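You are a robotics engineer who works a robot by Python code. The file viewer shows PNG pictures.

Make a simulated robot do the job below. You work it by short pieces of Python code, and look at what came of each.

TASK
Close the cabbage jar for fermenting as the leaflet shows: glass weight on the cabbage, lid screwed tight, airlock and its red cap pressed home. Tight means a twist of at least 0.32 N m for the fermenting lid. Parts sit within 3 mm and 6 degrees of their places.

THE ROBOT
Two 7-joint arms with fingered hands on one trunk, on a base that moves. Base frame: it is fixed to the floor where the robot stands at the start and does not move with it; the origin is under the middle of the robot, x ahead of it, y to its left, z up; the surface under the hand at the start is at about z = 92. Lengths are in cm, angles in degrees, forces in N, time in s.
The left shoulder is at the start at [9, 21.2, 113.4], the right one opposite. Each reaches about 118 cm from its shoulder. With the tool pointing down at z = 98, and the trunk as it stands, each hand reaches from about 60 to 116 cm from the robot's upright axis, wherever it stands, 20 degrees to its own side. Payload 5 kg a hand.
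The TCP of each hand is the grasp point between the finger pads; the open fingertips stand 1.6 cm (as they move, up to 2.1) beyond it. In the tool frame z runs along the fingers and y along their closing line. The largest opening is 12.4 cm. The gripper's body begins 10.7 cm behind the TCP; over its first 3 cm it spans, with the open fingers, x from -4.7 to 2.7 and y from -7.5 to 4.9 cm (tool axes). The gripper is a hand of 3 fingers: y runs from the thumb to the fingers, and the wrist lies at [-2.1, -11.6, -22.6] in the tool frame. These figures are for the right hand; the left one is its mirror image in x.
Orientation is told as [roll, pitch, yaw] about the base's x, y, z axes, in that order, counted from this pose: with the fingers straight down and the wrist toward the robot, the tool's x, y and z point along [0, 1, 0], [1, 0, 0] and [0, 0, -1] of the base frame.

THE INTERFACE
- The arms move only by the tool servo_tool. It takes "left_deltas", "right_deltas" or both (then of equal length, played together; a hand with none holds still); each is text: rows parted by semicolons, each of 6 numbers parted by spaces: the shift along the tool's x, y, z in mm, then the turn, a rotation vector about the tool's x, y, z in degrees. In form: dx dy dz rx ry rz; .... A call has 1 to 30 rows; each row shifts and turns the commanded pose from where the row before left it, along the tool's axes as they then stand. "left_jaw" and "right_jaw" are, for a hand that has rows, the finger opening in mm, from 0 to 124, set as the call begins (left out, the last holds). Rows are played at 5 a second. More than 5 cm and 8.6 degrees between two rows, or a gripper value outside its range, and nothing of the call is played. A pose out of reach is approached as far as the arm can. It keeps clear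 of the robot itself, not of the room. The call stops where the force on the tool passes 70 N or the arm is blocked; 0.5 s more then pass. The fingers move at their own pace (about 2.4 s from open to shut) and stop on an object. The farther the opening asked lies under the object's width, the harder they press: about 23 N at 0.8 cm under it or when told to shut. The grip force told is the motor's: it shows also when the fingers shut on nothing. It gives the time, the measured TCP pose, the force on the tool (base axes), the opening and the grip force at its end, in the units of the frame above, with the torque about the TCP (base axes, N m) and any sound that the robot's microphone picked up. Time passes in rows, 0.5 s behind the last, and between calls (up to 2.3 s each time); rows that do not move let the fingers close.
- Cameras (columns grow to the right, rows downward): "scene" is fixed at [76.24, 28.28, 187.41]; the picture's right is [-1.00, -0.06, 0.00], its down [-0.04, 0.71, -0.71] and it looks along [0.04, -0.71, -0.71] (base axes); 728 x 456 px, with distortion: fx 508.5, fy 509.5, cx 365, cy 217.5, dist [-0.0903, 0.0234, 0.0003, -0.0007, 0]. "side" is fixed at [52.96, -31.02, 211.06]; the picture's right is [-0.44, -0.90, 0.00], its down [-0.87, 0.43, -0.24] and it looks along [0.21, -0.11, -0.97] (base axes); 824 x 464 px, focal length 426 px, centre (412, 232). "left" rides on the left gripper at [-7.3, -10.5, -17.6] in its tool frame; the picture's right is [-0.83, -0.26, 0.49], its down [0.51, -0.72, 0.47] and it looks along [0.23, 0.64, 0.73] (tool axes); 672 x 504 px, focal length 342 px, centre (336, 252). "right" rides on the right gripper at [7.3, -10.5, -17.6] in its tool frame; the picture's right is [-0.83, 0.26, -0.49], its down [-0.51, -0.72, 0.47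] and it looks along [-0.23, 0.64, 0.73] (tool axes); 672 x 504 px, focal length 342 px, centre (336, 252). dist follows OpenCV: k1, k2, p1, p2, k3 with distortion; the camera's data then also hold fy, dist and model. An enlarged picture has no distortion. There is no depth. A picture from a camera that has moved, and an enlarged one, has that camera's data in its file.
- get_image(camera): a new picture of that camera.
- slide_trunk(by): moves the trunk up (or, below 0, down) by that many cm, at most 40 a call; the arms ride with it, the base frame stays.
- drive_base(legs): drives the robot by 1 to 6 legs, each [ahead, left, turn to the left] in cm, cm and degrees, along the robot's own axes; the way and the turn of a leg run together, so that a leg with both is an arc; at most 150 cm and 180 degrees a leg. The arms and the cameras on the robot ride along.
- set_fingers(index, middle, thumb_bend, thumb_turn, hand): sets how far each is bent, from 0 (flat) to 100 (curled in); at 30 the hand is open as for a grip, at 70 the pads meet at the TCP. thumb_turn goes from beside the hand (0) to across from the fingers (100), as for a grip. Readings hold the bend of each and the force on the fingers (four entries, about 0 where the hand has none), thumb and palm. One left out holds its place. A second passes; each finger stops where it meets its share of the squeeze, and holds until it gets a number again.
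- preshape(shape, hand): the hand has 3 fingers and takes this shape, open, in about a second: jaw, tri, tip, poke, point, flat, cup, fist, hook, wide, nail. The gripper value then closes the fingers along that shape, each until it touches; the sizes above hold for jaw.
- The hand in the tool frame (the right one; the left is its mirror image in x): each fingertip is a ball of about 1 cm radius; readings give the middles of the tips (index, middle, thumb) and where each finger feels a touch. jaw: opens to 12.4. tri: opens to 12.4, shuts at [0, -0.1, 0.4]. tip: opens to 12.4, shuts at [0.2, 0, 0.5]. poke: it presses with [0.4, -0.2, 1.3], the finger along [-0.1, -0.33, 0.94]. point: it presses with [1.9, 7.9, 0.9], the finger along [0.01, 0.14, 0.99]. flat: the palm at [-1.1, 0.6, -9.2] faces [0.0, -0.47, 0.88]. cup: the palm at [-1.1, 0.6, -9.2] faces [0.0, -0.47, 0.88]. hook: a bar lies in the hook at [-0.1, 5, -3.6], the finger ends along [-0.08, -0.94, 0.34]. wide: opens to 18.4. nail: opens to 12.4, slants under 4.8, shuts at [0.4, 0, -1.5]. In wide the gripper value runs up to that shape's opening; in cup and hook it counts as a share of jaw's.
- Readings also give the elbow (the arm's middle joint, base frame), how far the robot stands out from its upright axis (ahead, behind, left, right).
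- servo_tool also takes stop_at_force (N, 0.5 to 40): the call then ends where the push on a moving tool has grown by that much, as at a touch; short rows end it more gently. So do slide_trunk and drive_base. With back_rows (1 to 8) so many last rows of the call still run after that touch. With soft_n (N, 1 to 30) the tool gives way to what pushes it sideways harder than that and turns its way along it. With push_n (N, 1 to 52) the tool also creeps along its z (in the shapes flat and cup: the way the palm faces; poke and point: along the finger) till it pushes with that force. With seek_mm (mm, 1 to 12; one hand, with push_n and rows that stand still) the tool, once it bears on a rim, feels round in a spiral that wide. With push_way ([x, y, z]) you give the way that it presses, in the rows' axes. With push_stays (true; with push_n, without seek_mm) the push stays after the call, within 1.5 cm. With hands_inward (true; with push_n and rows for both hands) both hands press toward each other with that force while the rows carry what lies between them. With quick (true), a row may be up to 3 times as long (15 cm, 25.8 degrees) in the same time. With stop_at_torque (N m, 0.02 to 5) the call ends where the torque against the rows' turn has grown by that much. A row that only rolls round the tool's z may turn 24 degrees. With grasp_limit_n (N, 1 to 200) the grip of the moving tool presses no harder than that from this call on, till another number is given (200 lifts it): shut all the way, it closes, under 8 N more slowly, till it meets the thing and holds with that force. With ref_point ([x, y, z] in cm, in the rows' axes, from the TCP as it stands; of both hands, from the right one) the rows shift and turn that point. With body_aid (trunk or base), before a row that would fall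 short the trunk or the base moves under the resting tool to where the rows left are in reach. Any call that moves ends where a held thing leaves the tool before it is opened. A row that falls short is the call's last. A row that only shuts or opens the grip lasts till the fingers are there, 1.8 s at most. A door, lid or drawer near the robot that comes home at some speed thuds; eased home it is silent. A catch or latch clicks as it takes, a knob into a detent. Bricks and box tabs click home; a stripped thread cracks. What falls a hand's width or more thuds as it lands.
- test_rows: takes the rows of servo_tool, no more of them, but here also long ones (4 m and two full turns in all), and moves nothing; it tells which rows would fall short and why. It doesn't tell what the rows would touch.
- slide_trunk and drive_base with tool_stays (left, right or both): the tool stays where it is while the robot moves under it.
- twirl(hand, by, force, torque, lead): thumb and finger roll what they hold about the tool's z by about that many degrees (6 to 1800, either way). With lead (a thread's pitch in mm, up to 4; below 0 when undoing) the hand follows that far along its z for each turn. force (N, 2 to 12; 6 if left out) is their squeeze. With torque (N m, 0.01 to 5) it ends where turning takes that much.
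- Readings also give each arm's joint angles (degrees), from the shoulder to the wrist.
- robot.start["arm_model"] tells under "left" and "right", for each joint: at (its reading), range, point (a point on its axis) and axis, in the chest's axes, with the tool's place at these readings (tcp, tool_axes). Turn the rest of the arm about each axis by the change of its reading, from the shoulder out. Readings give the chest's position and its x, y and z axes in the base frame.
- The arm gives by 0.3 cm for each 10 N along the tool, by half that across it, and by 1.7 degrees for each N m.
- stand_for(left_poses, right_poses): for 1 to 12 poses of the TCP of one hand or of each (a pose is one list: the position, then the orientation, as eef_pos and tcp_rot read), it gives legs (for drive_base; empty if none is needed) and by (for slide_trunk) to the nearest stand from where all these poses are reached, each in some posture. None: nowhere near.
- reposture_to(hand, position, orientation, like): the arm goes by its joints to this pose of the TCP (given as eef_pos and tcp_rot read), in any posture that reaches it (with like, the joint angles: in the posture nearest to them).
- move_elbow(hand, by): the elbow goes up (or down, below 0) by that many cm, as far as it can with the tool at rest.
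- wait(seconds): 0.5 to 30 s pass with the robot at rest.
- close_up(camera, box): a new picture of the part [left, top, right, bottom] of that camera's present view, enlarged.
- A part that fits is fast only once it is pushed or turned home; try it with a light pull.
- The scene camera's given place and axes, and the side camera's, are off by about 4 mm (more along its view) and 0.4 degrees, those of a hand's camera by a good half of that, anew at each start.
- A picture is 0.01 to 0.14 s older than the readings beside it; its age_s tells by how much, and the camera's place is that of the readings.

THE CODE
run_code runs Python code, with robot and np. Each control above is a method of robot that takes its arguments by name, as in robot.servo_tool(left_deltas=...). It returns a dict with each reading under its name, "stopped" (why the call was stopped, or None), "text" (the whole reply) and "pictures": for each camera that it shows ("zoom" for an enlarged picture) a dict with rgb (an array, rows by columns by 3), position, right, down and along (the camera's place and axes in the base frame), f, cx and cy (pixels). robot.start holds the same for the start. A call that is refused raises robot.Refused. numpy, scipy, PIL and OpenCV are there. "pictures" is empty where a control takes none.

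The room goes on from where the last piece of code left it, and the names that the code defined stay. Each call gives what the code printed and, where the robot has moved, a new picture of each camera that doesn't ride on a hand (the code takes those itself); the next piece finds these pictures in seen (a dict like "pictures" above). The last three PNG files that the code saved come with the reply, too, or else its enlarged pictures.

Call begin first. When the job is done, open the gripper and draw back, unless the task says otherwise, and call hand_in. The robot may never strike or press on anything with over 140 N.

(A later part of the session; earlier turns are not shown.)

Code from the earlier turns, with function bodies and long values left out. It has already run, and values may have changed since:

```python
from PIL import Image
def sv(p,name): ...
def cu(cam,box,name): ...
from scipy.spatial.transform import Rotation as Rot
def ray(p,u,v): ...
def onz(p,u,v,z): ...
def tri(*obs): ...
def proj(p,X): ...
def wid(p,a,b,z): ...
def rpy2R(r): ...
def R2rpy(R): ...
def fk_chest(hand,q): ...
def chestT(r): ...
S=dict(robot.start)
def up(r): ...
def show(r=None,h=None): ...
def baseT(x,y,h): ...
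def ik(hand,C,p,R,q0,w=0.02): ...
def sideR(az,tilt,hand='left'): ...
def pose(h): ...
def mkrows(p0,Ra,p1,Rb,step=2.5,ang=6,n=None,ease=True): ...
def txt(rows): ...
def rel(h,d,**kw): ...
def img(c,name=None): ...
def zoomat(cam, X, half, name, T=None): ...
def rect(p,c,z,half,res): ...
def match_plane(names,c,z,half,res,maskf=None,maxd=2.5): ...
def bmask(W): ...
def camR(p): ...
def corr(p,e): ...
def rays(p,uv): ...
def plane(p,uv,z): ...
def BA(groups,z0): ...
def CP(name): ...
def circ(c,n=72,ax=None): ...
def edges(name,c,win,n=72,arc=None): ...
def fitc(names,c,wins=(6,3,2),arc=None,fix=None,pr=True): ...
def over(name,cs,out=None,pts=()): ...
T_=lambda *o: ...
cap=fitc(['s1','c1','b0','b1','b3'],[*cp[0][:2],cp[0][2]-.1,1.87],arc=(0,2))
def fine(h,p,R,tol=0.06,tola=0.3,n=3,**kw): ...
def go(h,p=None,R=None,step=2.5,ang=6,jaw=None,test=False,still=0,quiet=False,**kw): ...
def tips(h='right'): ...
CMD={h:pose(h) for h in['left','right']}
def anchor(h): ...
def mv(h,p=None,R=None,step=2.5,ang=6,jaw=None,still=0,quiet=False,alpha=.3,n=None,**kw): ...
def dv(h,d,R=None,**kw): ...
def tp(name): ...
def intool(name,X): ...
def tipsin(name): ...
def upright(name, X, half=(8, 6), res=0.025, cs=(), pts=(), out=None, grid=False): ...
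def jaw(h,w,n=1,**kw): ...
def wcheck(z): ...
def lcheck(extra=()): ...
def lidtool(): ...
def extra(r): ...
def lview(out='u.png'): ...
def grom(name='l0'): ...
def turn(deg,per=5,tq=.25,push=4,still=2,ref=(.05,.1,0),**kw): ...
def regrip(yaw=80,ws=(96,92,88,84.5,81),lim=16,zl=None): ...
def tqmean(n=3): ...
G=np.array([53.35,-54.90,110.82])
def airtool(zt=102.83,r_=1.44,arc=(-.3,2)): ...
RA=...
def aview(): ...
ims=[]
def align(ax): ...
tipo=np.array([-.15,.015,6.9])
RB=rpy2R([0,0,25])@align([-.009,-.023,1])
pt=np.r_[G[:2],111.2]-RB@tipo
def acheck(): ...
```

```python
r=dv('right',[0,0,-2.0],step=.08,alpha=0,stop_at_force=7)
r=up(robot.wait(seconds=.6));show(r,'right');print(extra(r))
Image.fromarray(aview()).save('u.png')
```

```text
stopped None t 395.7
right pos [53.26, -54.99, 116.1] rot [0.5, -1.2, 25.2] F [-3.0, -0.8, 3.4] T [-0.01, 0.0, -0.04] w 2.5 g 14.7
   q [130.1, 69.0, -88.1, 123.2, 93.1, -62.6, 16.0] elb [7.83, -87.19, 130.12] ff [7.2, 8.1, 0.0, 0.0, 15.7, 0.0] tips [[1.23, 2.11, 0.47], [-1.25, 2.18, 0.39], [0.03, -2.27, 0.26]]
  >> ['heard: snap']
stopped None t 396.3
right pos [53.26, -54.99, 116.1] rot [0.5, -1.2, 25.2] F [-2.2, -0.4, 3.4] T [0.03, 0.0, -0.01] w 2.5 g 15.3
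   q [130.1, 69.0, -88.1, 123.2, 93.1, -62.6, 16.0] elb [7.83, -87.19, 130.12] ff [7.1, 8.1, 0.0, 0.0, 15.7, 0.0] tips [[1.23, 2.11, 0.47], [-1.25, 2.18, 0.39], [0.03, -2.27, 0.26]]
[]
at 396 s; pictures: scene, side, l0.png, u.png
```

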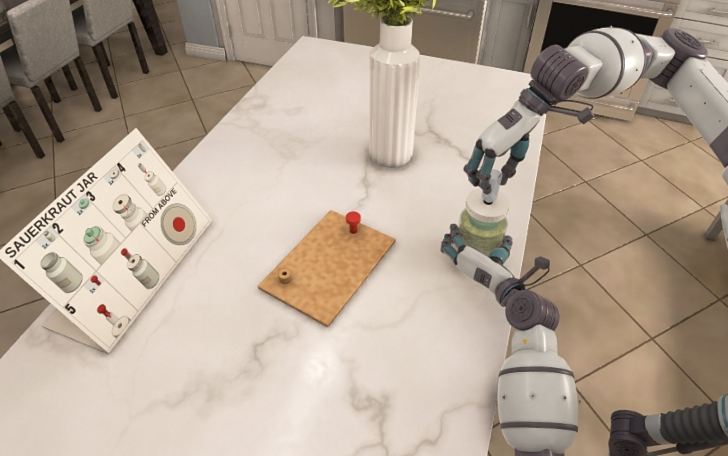

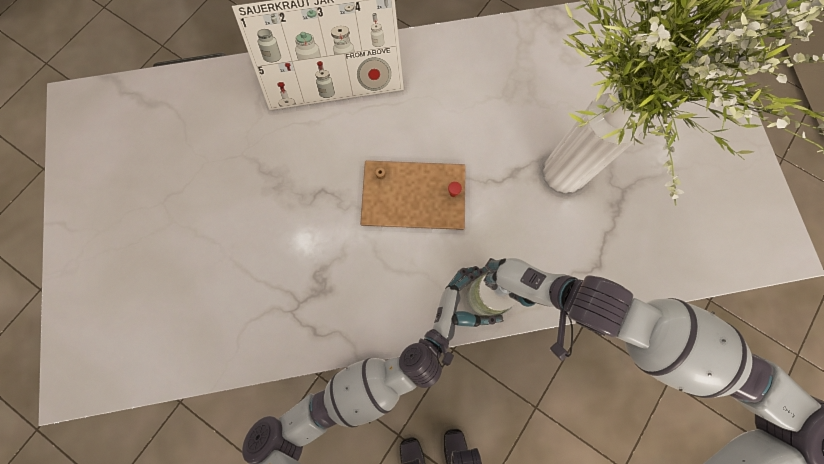

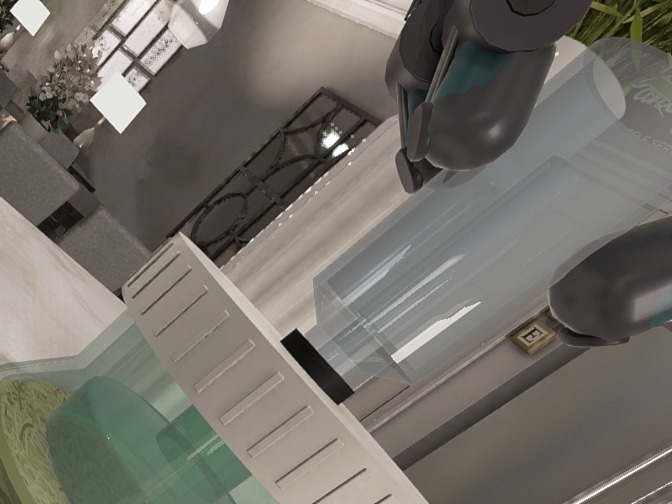

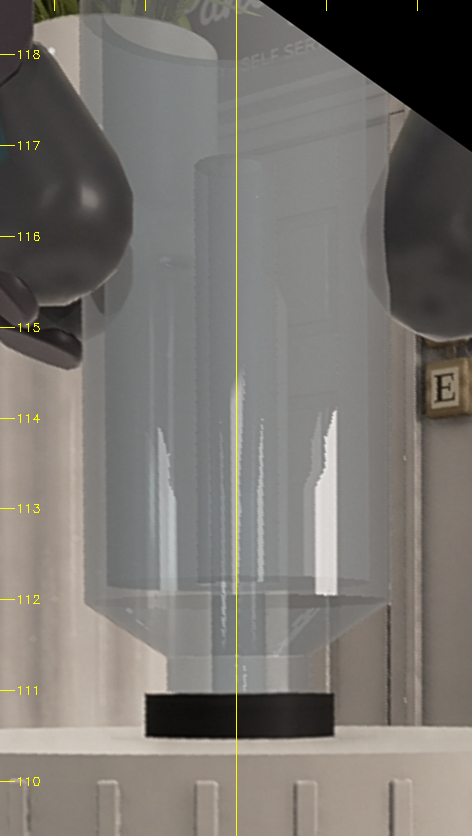

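```python
r=up(robot.servo_tool(right_deltas=';'.join(['0 0 0 0 0 0']*8),push_n=12));show(r,'right');print(extra(r));anchor('right')
ims=[aview()]
for k in range(14):
    r=up(robot.servo_tool(right_deltas='0 0 -0.5 0 0 0;0 0 0 0 0 0;0 0 0 0 0 0;0 0 0 0 0 0'));f=r.get('right_mean force',r['right_wrist_force']);print(r['right_eef_pos'],f,[x for x in extra(r) if 'allow' not in x])
    if f[2]<-1.8:break
ims.append(aview())
r=up(robot.servo_tool(right_deltas=';'.join(['0 0 0 0 0 0']*8),push_n=8));show(r,'right');print(extra(r))
r=up(robot.servo_tool(right_deltas='0 0 -1 0 0 0;0 0 -1 0 0 0;0 0 0 0 0 0'));show(r,'right')
jaw('right',56,2);anchor('right');ims.append(aview())
Image.fromarray(np.hstack(ims)).save('u.png')
```

```text
stopped None t 398.3
right pos [53.17, -54.87, 116.15] rot [0.3, -1.4, 25.2] F [-0.5, -2.1, 11.6] T [-0.01, -0.02, 0.0] w 2.5 g 15.5
   q [129.9, 69.1, -88.0, 123.3, 92.9, -62.5, 16.0] elb [7.93, -87.23, 130.31] ff [8.0, 9.4, 0.0, 0.0, 16.2, 0.0] tips [[1.23, 2.11, 0.47], [-1.25, 2.18, 0.39], [0.03, -2.27, 0.26]]
["right joints allow a turn about the tool's z of: [150.0, -190.0]"]
[53.19, -54.87, 116.16] [-2.47, -2.27, 10.86] []
[53.19, -54.87, 116.16] [-2.27, -2.49, 10.4] []
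[53.19, -54.87, 116.17] [-3.06, -1.86, 8.52] []
[53.2, -54.87, 116.19] [-2.86, -2.2, 8.58] []
[53.2, -54.88, 116.2] [-2.8, -2.04, 8.47] []
[53.34, -55.14, 116.12] [-0.64, -1.88, 6.24] []
[53.34, -55.14, 116.12] [-1.14, -1.59, 6.49] []
[53.36, -55.15, 116.14] [-2.02, -1.71, 4.37] []
[53.36, -55.15, 116.13] [-2.1, -2.0, 4.18] []
[53.36, -55.15, 116.13] [-2.48, -1.81, 4.66] []
[53.32, -55.16, 116.1] [-0.35, -1.51, 2.5] []
[53.32, -55.16, 116.11] [-0.54, -1.62, 1.84] []
[53.34, -55.17, 116.12] [-2.18, -1.52, 0.43] []
[53.35, -55.17, 116.14] [-2.94, -1.2, -1.55] []
stopped None t 413.3
right pos [53.29, -54.94, 116.04] rot [0.4, -1.4, 25.1] F [-3.1, -1.9, 9.2] T [0.01, 0.03, -0.03] w 2.6 g 15.0
   q [129.4, 69.1, -87.5, 123.3, 92.7, -62.5, 16.1] elb [7.54, -87.04, 129.94] ff [8.1, 7.9, 0.0, 0.0, 16.8, 0.0] tips [[1.23, 2.11, 0.47], [-1.16, 2.22, 0.45], [-0.02, -2.29, 0.27]]
["right joints allow a turn about the tool's z of: [150.0, -190.0]"]
stopped None t 414.0
right pos [53.38, -54.97, 116.14] rot [0.4, -1.5, 25.1] F [-3.5, -1.4, 4.0] T [0.0, 0.0, -0.03] w 2.49 g 15.0
   q [129.4, 69.2, -87.3, 123.4, 92.7, -62.6, 16.2] elb [7.61, -87.08, 129.75] ff [7.3, 8.3, 0.1, 0.1, 15.9, 0.0] tips [[1.23, 2.11, 0.47], [-1.12, 2.24, 0.45], [0.05, -2.4, 0.31]]
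at 417 s; pictures: scene, side, l0.png, u.png
```

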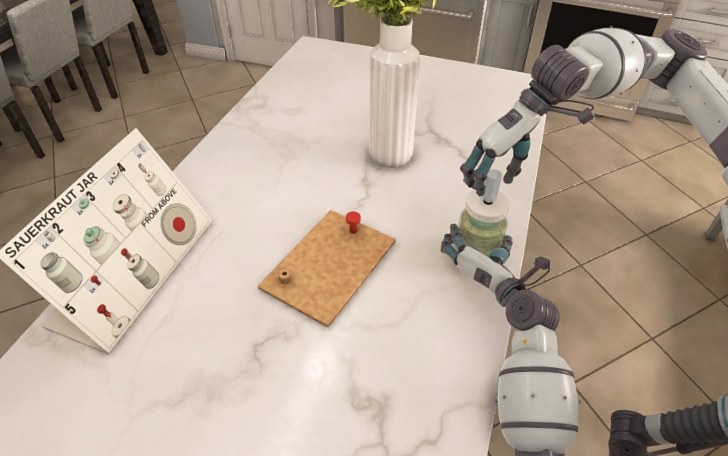

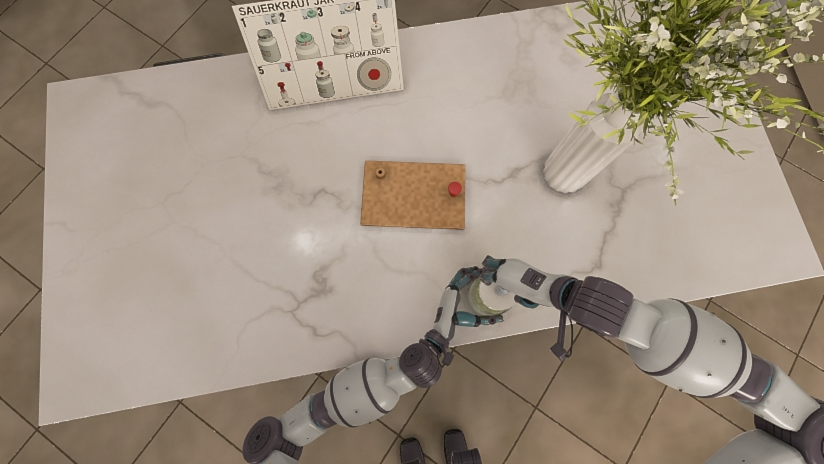

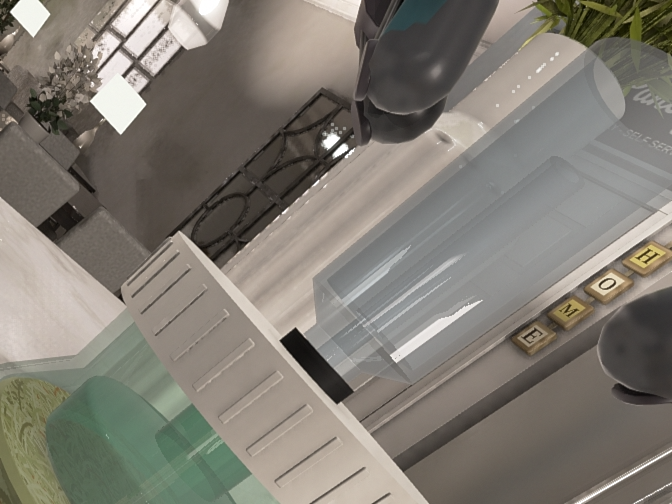

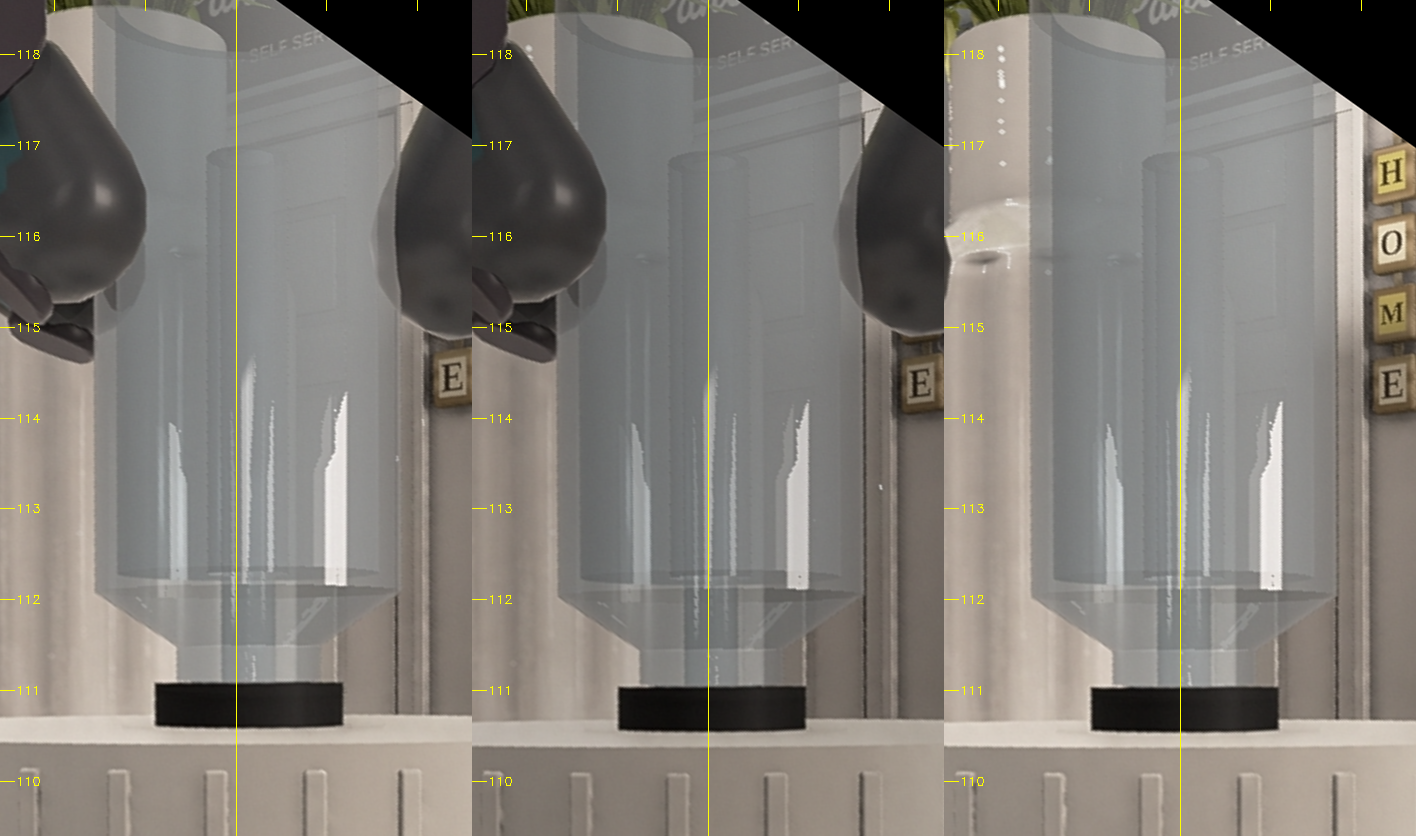

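```python
RA=rpy2R([0,0,20])
dv('right',[0,0,6],step=.8,quiet=True)
mv('right',[*G[:2],125],RA,step=1,still=2,quiet=True)
zoomat('right',[*G[:2],117],70,'w0');zoomat('scene',[*G[:2],115],38,'w1')
AT=fitc(['w0','w1'],[*G[:2],118.35,1.44],arc=(-.3,2),wins=(8,4,2),fix='r')
Image.fromarray(np.hstack([over(n,[AT])[:453,:672] for n in['w0','w1']])).save('o.png')
zoomat('left',[84,-60.6,96],42,'l0');upright('l0',[84,-60.6,96],half=(4,4),res=.012,grid=True,out='u.png')
def segd(a,b,c,d,n=40):
    A=a+np.linspace(0,1,n)[:,None]*(b-a);B=c+np.linspace(0,1,n)[:,None]*(d-c);return np.linalg.norm(A[:,None]-B[None],axis=2).min()
C=chestT(S);q=np.array(S['right_joint angles'])
for p in[[62,-57,125],[72,-59,121],[80,-60,112],[84,-60.6,104],[84,-60.6,98]]:
    q,e,m,pts=ik('right',C,np.array(p,float),RA,q);print(p,np.round(pts[3]),np.round(pts[5]),round(segd(pts[3],pts[5],np.r_[G[:2],92],np.r_[G[:2],120]),1))
```

```text
[ 53.52 -55.01 118.31   1.44] inl 82 / 82
[62, -57, 125] [ 18. -84. 128.] [ 52. -63. 148.] 27.9
[72, -59, 121] [ 24. -82. 127.] [ 62. -65. 144.] 24.0
[80, -60, 112] [ 29. -78. 122.] [ 70. -66. 135.] 18.6
[84, -60.6, 104] [ 31. -76. 117.] [ 74. -67. 127.] 16.0
[84, -60.6, 98] [ 31. -75. 114.] [ 74. -67. 121.] 15.6
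at 420 s; pictures: scene, side, o.png, l0.png, u.png
```

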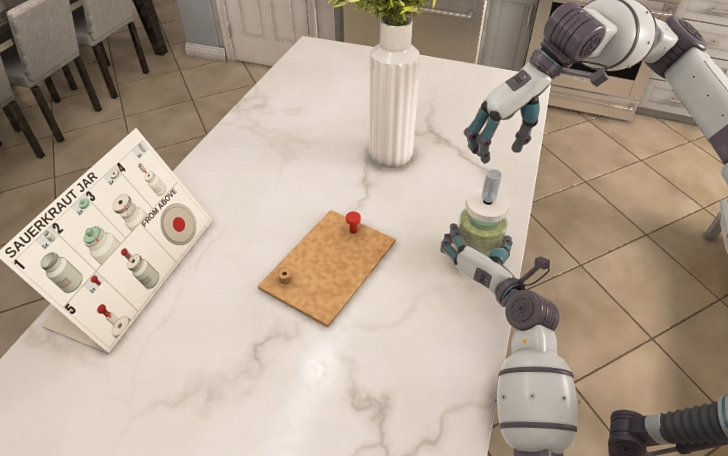

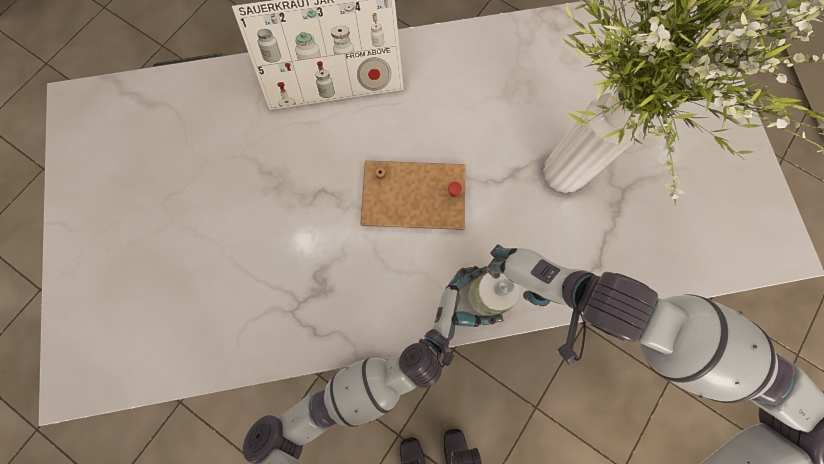

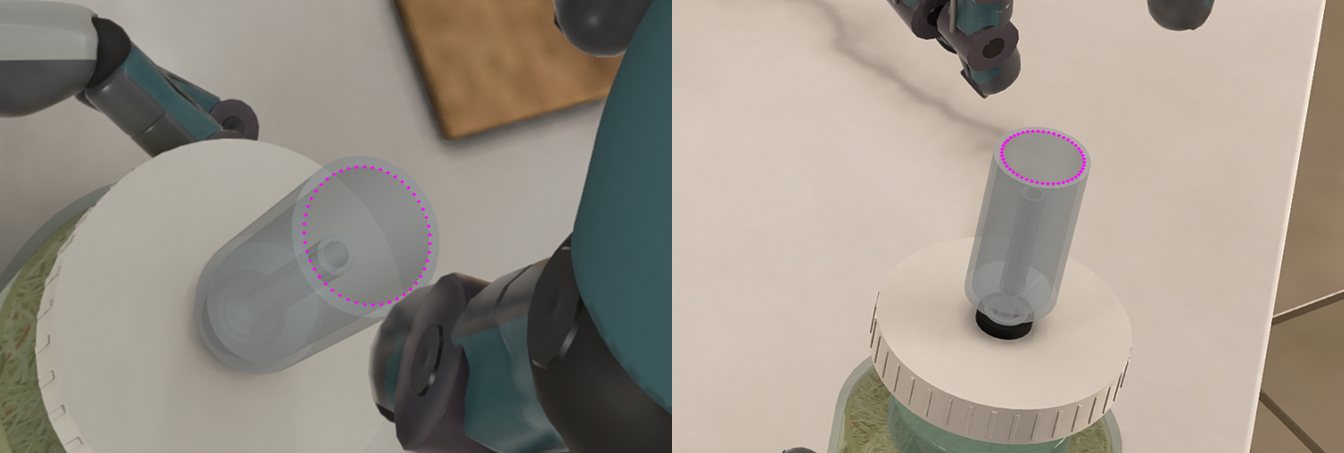

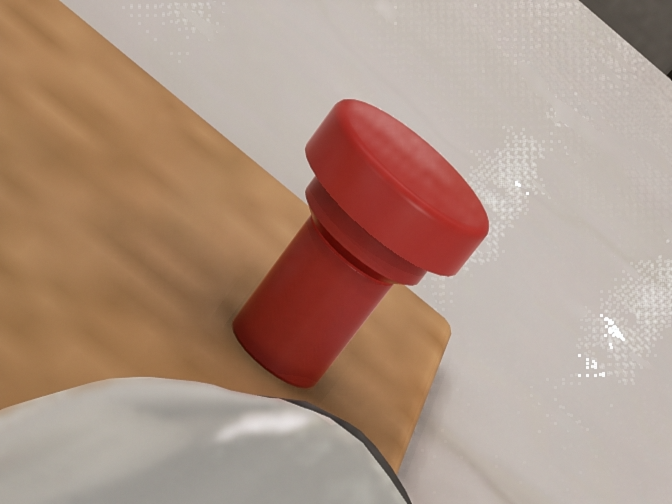

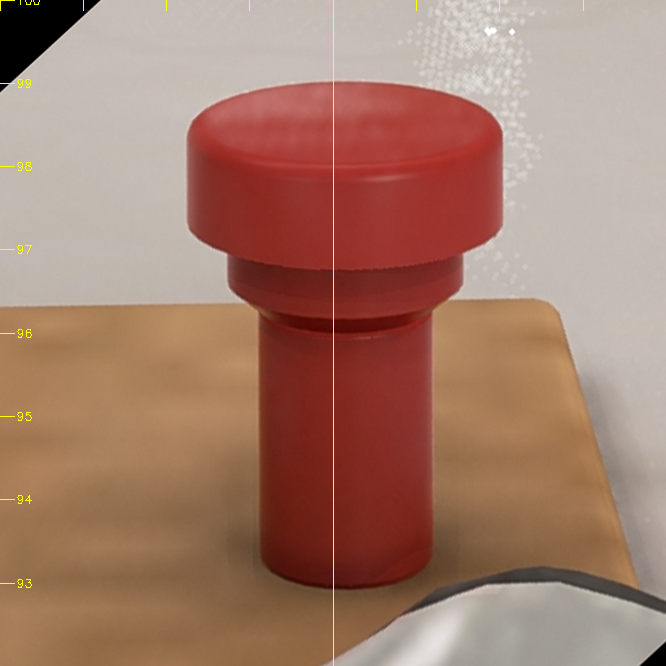

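```python
RC=rpy2R([0,0,25])@Rot.from_euler('x',-1.3,degrees=True).as_matrix()
mv('right',[66,-57.5,125],RC,step=2,jaw=54,quiet=True)
mv('right',[82,-60.3,114],RC,step=2,quiet=True,stop_at_force=8)
mv('right',[83.95,-60.63,108],RC,step=1.5,stop_at_force=6)
zoomat('side',[68,-62,110],110,'w2')
```

```text
stopped None t 433.5
right pos [83.92, -60.76, 107.81] rot [0.0, -0.9, 25.2] F [-0.5, -0.4, 0.6] T [0.04, 0.01, 0.0] w 5.36 g 0.0
   q [118.2, 39.2, -87.3, 71.9, 96.5, -56.6, -9.9] elb [31.02, -77.0, 127.13] ff [0.1, 0.1, 0.1, 0.1, 0.1, 0.0] tips [[1.23, 3.69, 0.52], [-1.16, 3.77, 0.48], [0.02, -3.8, 0.35]]
at 434 s; pictures: scene, side, w2.png
```

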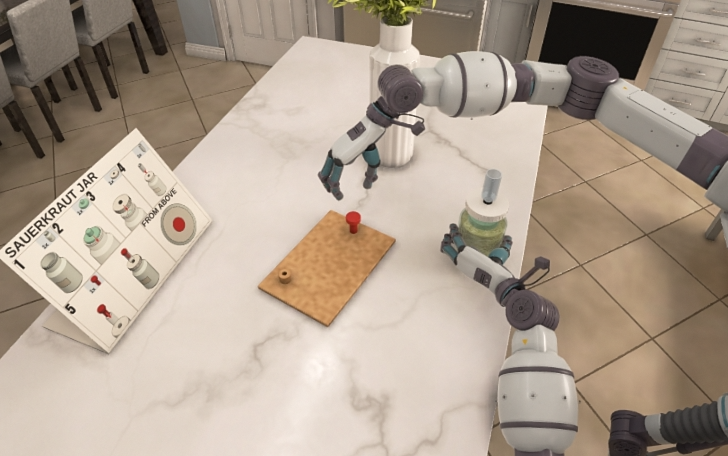

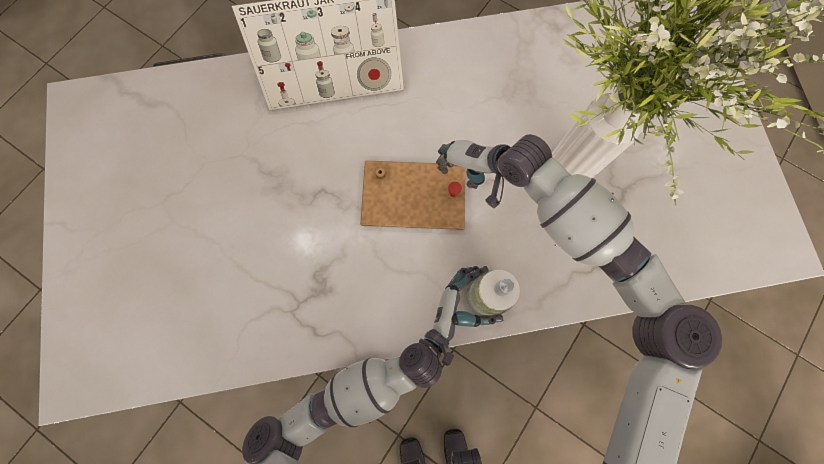

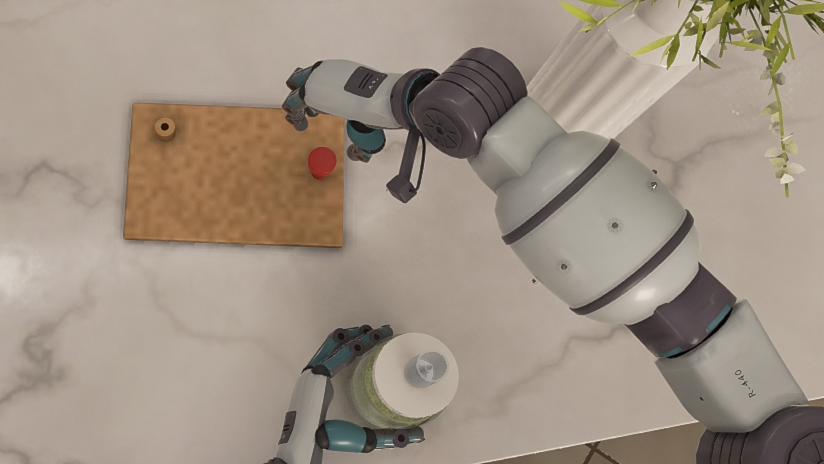

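```python
def captool(zc=98.225,xy=None):
    p0=CMD['right'][0];zoomat('right',[*p0[:2],zc-1],70,'w0');p,R=tp('w0')
    a=fitc(['w0'],[*(p[:2] if xy is None else xy),zc,1.865],arc=(0,2),fix='rz',wins=(14,6,2));return intool('w0',[*a[:2],zc-.48]),a
mv('right',[83.95,-60.63,101.5],RC,step=1,still=2,quiet=True,stop_at_force=4)
e,a=captool();print(e)
tgtp=CMD['right'][0]+RC@(e-np.array([0,.07,.44]));print(tgtp)
mv('right',[*tgtp[:2],101.3],RC,quiet=True,alpha=0)
mv('right',tgtp,RC,step=.5,still=2,alpha=0,stop_at_force=3.5)
e,a=captool();print(e,tp('w0')[0])
over('w0',[a],'w0.png',pts=tipsin('w0'))
zoomat('left',[84,-60.6,97],50,'l0');upright('l0',[84,-60.6,97],half=(6,4.5),res=.015,grid=True,out='u.png');zoomat('scene',[84,-60.6,98],38,'w1');over('w1',[cap],'w1.png',pts=tipsin('w0'));
```

```text
[ 84.02 -60.63  98.23   1.87] inl 36 / 36
[0.13 0.01 3.74]
[ 83.90254879 -60.53888989  98.18148815]
stopped None t 439.7
right pos [83.98, -60.54, 98.17] rot [-0.1, -1.0, 25.2] F [1.0, -0.5, 0.4] T [-0.02, 0.02, 0.0] w 5.36 g 0.0
   q [112.5, 39.2, -89.5, 72.2, 94.4, -49.7, -10.6] elb [30.84, -76.89, 122.8] ff [0.0, 0.0, 0.1, 0.0, 0.1, 0.1] tips [[1.23, 3.69, 0.52], [-1.16, 3.77, 0.48], [0.02, -3.8, 0.35]]
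[ 84.06 -60.61  98.23   1.87] inl 21 / 21
[-0.07  0.05  0.51] [ 83.97604555 -60.57551553  98.24936724]
at 440 s; pictures: scene, side, l0.png, u.png, w1.png
```

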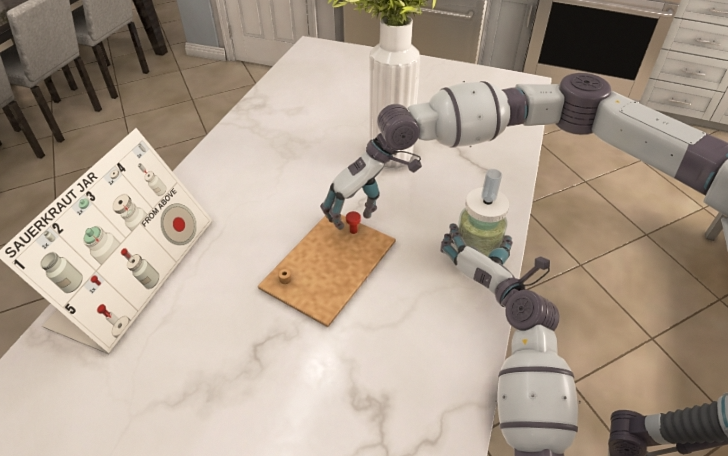

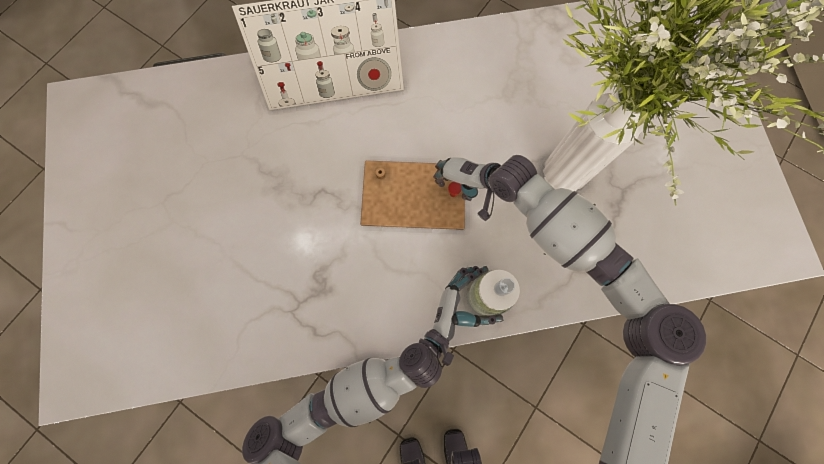

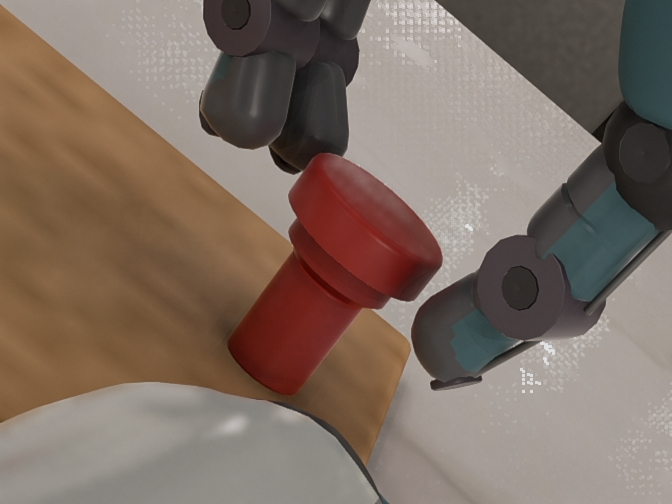

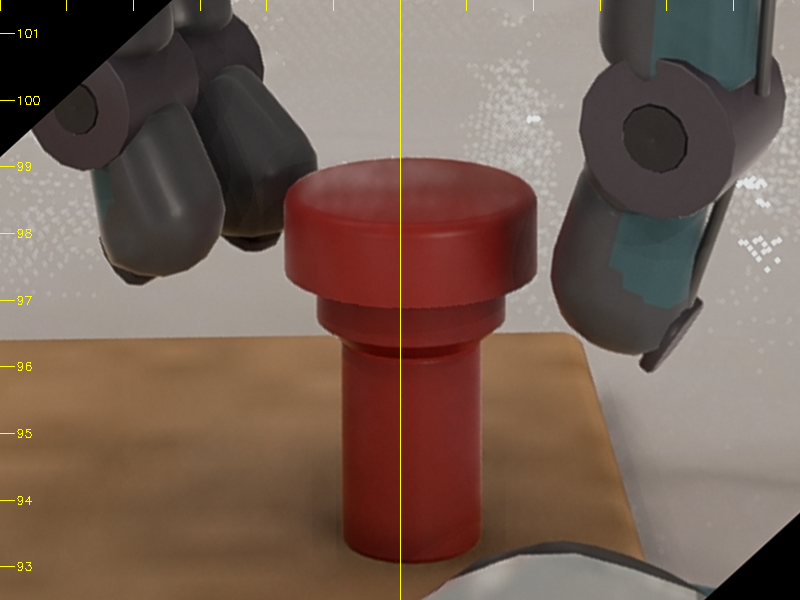

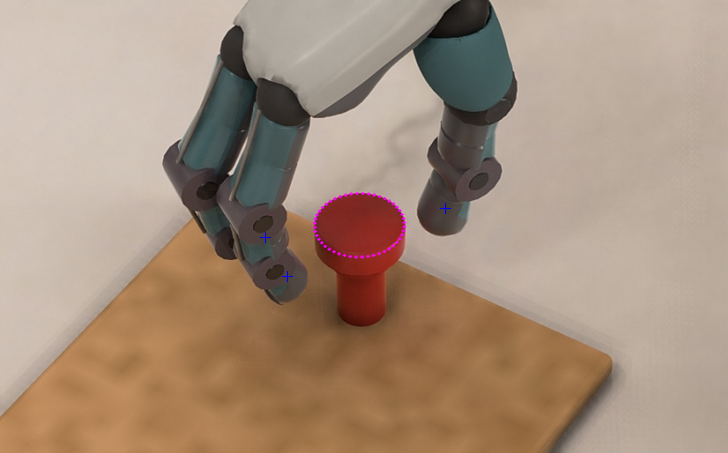

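```python
dv('right',RC@np.array([-.05,0,0]),quiet=True,alpha=0)
for w in(50.5,47,43.5,40,36.5,33,29.5,26,22.5):
    r=jaw('right',w,2,grasp_limit_n=13)
    print(w,r['right_gripper_width'],r['right_grip_force'],r['right_finger forces'],r['right_fingertips'],r['right_wrist_force'])
    if r['right_grip_force']>11:break
zoomat('left',[84,-60.6,97],50,'l0');upright('l0',[84,-60.6,97],half=(6,4.5),res=.015,grid=True,out='u.png');zoomat('scene',[84,-60.6,98],38,'w1');over('w1',[cap],'w1.png');
```

```text
50.5 5.01 0.1 [0.0, 0.0, 0.0, 0.0, 0.0, 0.1] [[1.15, 3.56, 0.52], [-1.21, 3.59, 0.46], [0.04, -3.62, 0.48]] [0.1, 0.4, 0.7]
47 4.58 0.1 [0.1, 0.0, 0.1, 0.0, 0.1, 0.0] [[1.22, 3.25, 0.52], [-1.18, 3.24, 0.49], [0.0, -3.43, 0.34]] [-0.5, -0.2, 0.0]
43.5 4.38 0.2 [0.1, 0.1, 0.0, 0.1, 0.1, 0.1] [[1.21, 3.2, 0.5], [-1.25, 3.22, 0.5], [0.0, -3.24, 0.33]] [0.4, -0.4, -0.3]
40 3.98 0.0 [0.0, 0.0, 0.0, 0.1, 0.0, 0.1] [[1.22, 2.8, 0.55], [-1.25, 2.88, 0.45], [0.0, -3.02, 0.3]] [0.4, -0.3, -0.2]
36.5 3.49 0.1 [0.0, 0.0, 0.0, 0.0, 0.0, 0.0] [[1.19, 2.69, 0.45], [-1.24, 2.81, 0.57], [0.03, -2.91, 0.47]] [0.2, 0.4, -0.2]
33 3.43 3.3 [1.6, 1.0, 0.1, 0.1, 2.7, 0.1] [[1.19, 2.69, 0.45], [-1.26, 2.7, 0.42], [-0.04, -2.57, 0.29]] [-0.8, 0.4, 0.2]
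29.5 3.12 4.5 [3.1, 1.8, 0.1, 0.1, 5.3, 0.1] [[1.27, 2.5, 0.55], [-1.13, 2.6, 0.32], [-0.05, -2.57, 0.38]] [-0.4, -1.0, -0.5]
26 3.03 9.2 [4.4, 3.8, 0.1, 0.0, 7.8, 0.0] [[1.11, 2.47, 0.56], [-1.23, 2.53, 0.46], [0.03, -2.54, 0.28]] [0.9, -0.5, -0.1]
22.5 2.99 8.7 [4.4, 3.8, 0.1, 0.1, 7.9, 0.1] [[1.11, 2.47, 0.56], [-1.23, 2.53, 0.46], [0.03, -2.54, 0.28]] [-0.2, 1.2, 0.7]
at 447 s; pictures: scene, side, l0.png, u.png, w1.png
```

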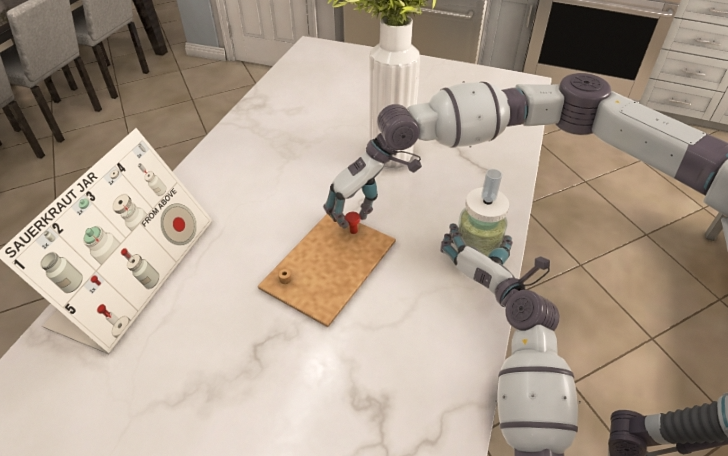

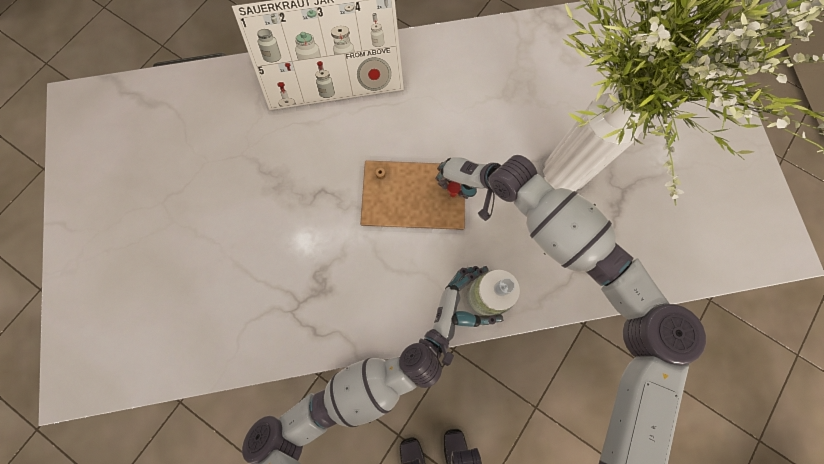

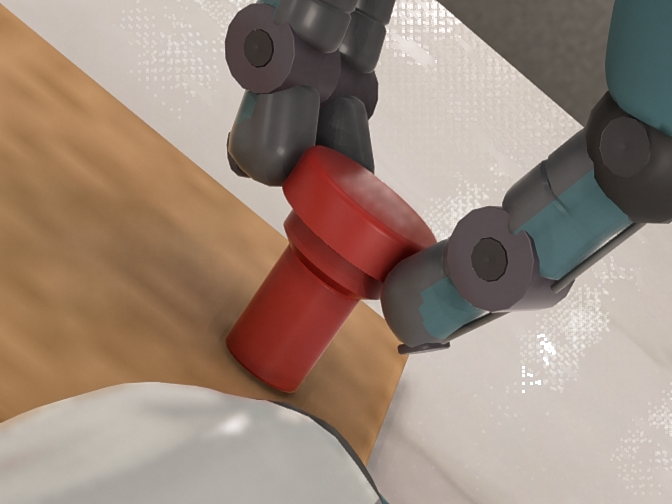

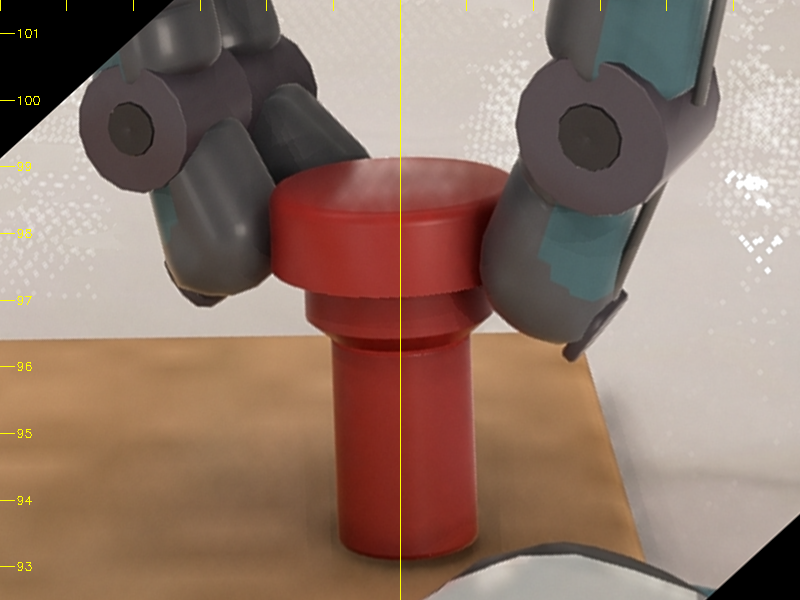

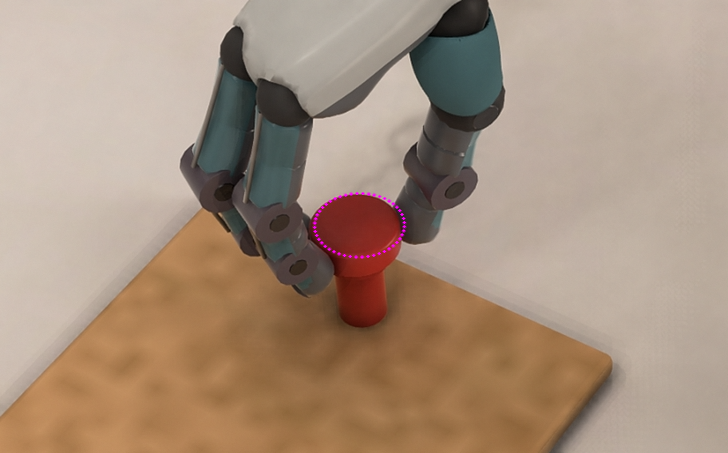

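```python
dv('right',[0,0,3],step=.5,alpha=0,still=1)
if S['right_gripper_width']>2.7:
    mv('right',[82,-60.3,114],RC,step=1.5,quiet=True)
    mv('right',[68,-57.5,127],RC,step=1.8,quiet=True)
    mv('right',[53.45,-54.97,127],RC,step=1.8,quiet=True)
    mv('right',[53.45,-54.97,124.6],RC,step=.6,still=2,stop_at_force=3)
    def ccheck(zc=120):
        X=[53.45,-54.97,zc]
        zoomat('right',X,75,'w0');zoomat('scene',X,38,'w1');zoomat('side',X,38,'w2')
        a=upright('w0',X,half=(3,6.5),res=.015,grid=True);b=upright('w1',X,half=(3,6.5),res=.015,grid=True)
        Image.fromarray(np.hstack([a,b])).save('u.png')
    ccheck()
```

```text
stopped None t 449.3
right pos [84.01, -60.67, 101.0] rot [-0.1, -1.0, 25.2] F [0.5, 0.7, -0.1] T [-0.03, 0.01, 0.02] w 2.99 g 9.3
   q [113.9, 39.4, -88.3, 72.5, 94.5, -52.0, -10.2] elb [30.64, -77.1, 123.88] ff [4.3, 3.8, 0.0, 0.0, 7.8, 0.1] tips [[1.11, 2.47, 0.56], [-1.23, 2.53, 0.46], [0.03, -2.54, 0.28]]
stopped None t 459.6
right pos [53.49, -55.06, 124.64] rot [0.0, -1.6, 24.9] F [0.6, -0.5, -0.4] T [0.01, 0.0, -0.04] w 2.97 g 8.9
   q [135.6, 66.6, -83.8, 119.3, 99.2, -69.5, 15.4] elb [8.81, -86.61, 132.82] ff [4.8, 3.9, 0.1, 0.1, 7.8, 0.0] tips [[1.21, 2.51, 0.48], [-1.22, 2.4, 0.37], [-0.03, -2.55, 0.32]]
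at 460 s; pictures: scene, side, w1.png, w2.png, u.png
```

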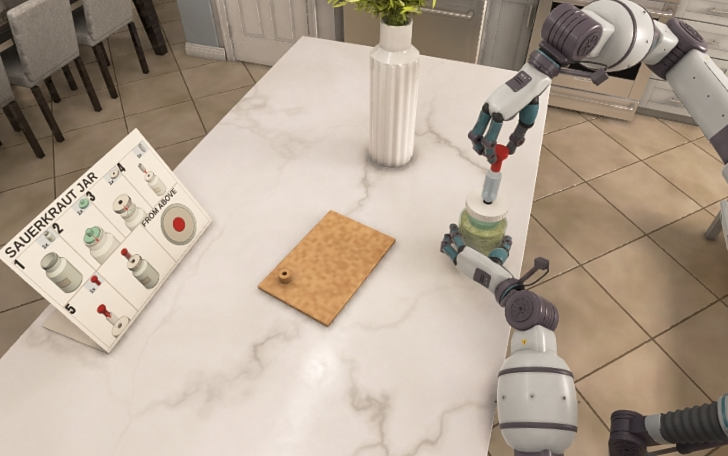

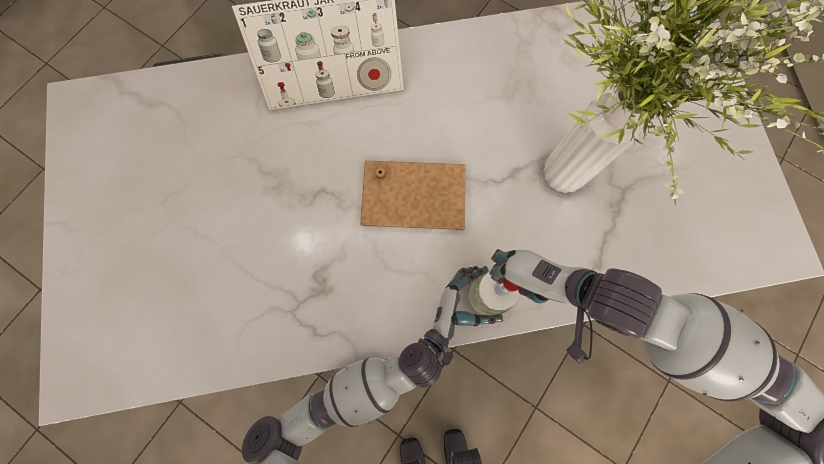

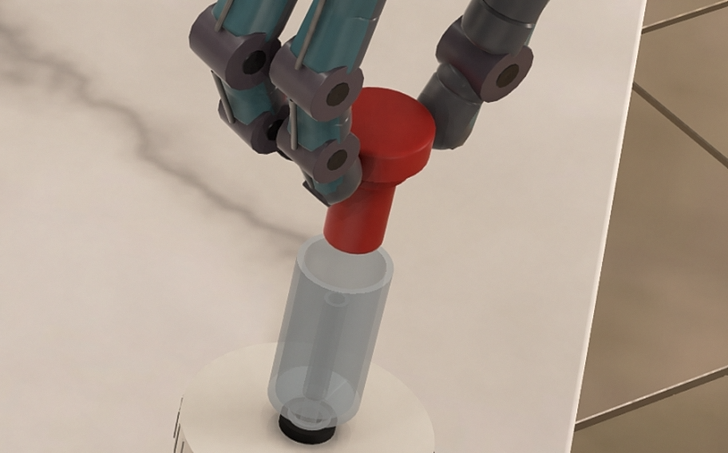

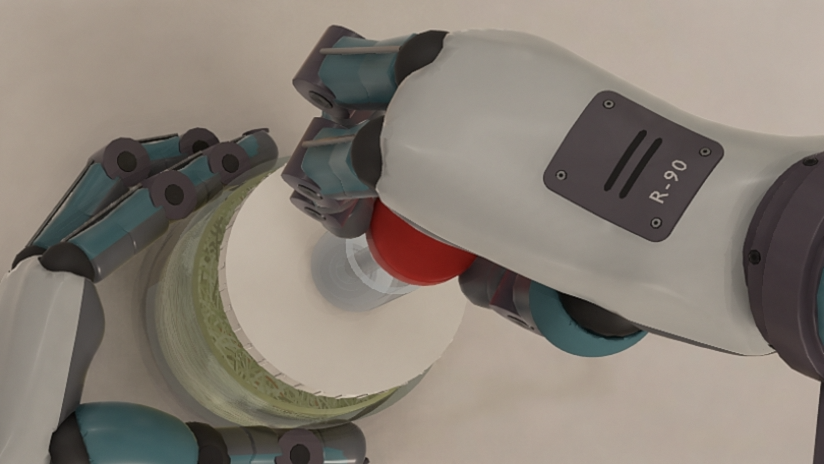

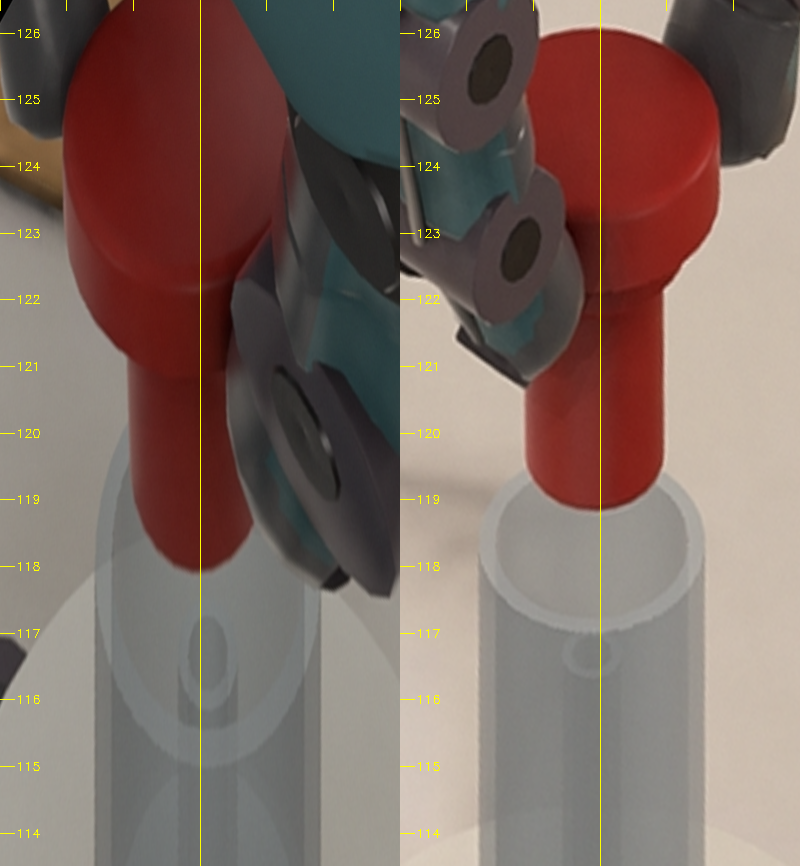

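```python
ax=np.array([-.011,-.034,-1]);ax/=np.linalg.norm(ax);dR=Rot.from_rotvec(np.cross(ax,[0,0,-1.])).as_matrix();print(dR@ax)
RD=dR@CMD['right'][1]
dv('right',[-.03,-.26,-.6],RD,step=.2,still=2,alpha=0,stop_at_force=3)
ccheck()
```

```text
[-2.33803139e-06 -7.22664249e-06 -1.00000000e+00]
stopped None t 461.4
right pos [53.39, -55.17, 123.98] rot [1.6, -2.4, 24.9] F [-1.0, 0.3, 0.0] T [0.0, 0.0, 0.02] w 2.97 g 9.3
   q [134.4, 67.7, -83.6, 119.4, 100.0, -67.8, 14.8] elb [8.23, -86.72, 132.39] ff [4.9, 4.1, 0.0, 0.0, 7.8, 0.0] tips [[1.21, 2.51, 0.48], [-1.22, 2.4, 0.37], [-0.03, -2.55, 0.32]]
at 461 s; pictures: scene, side, w1.png, w2.png, u.png
```

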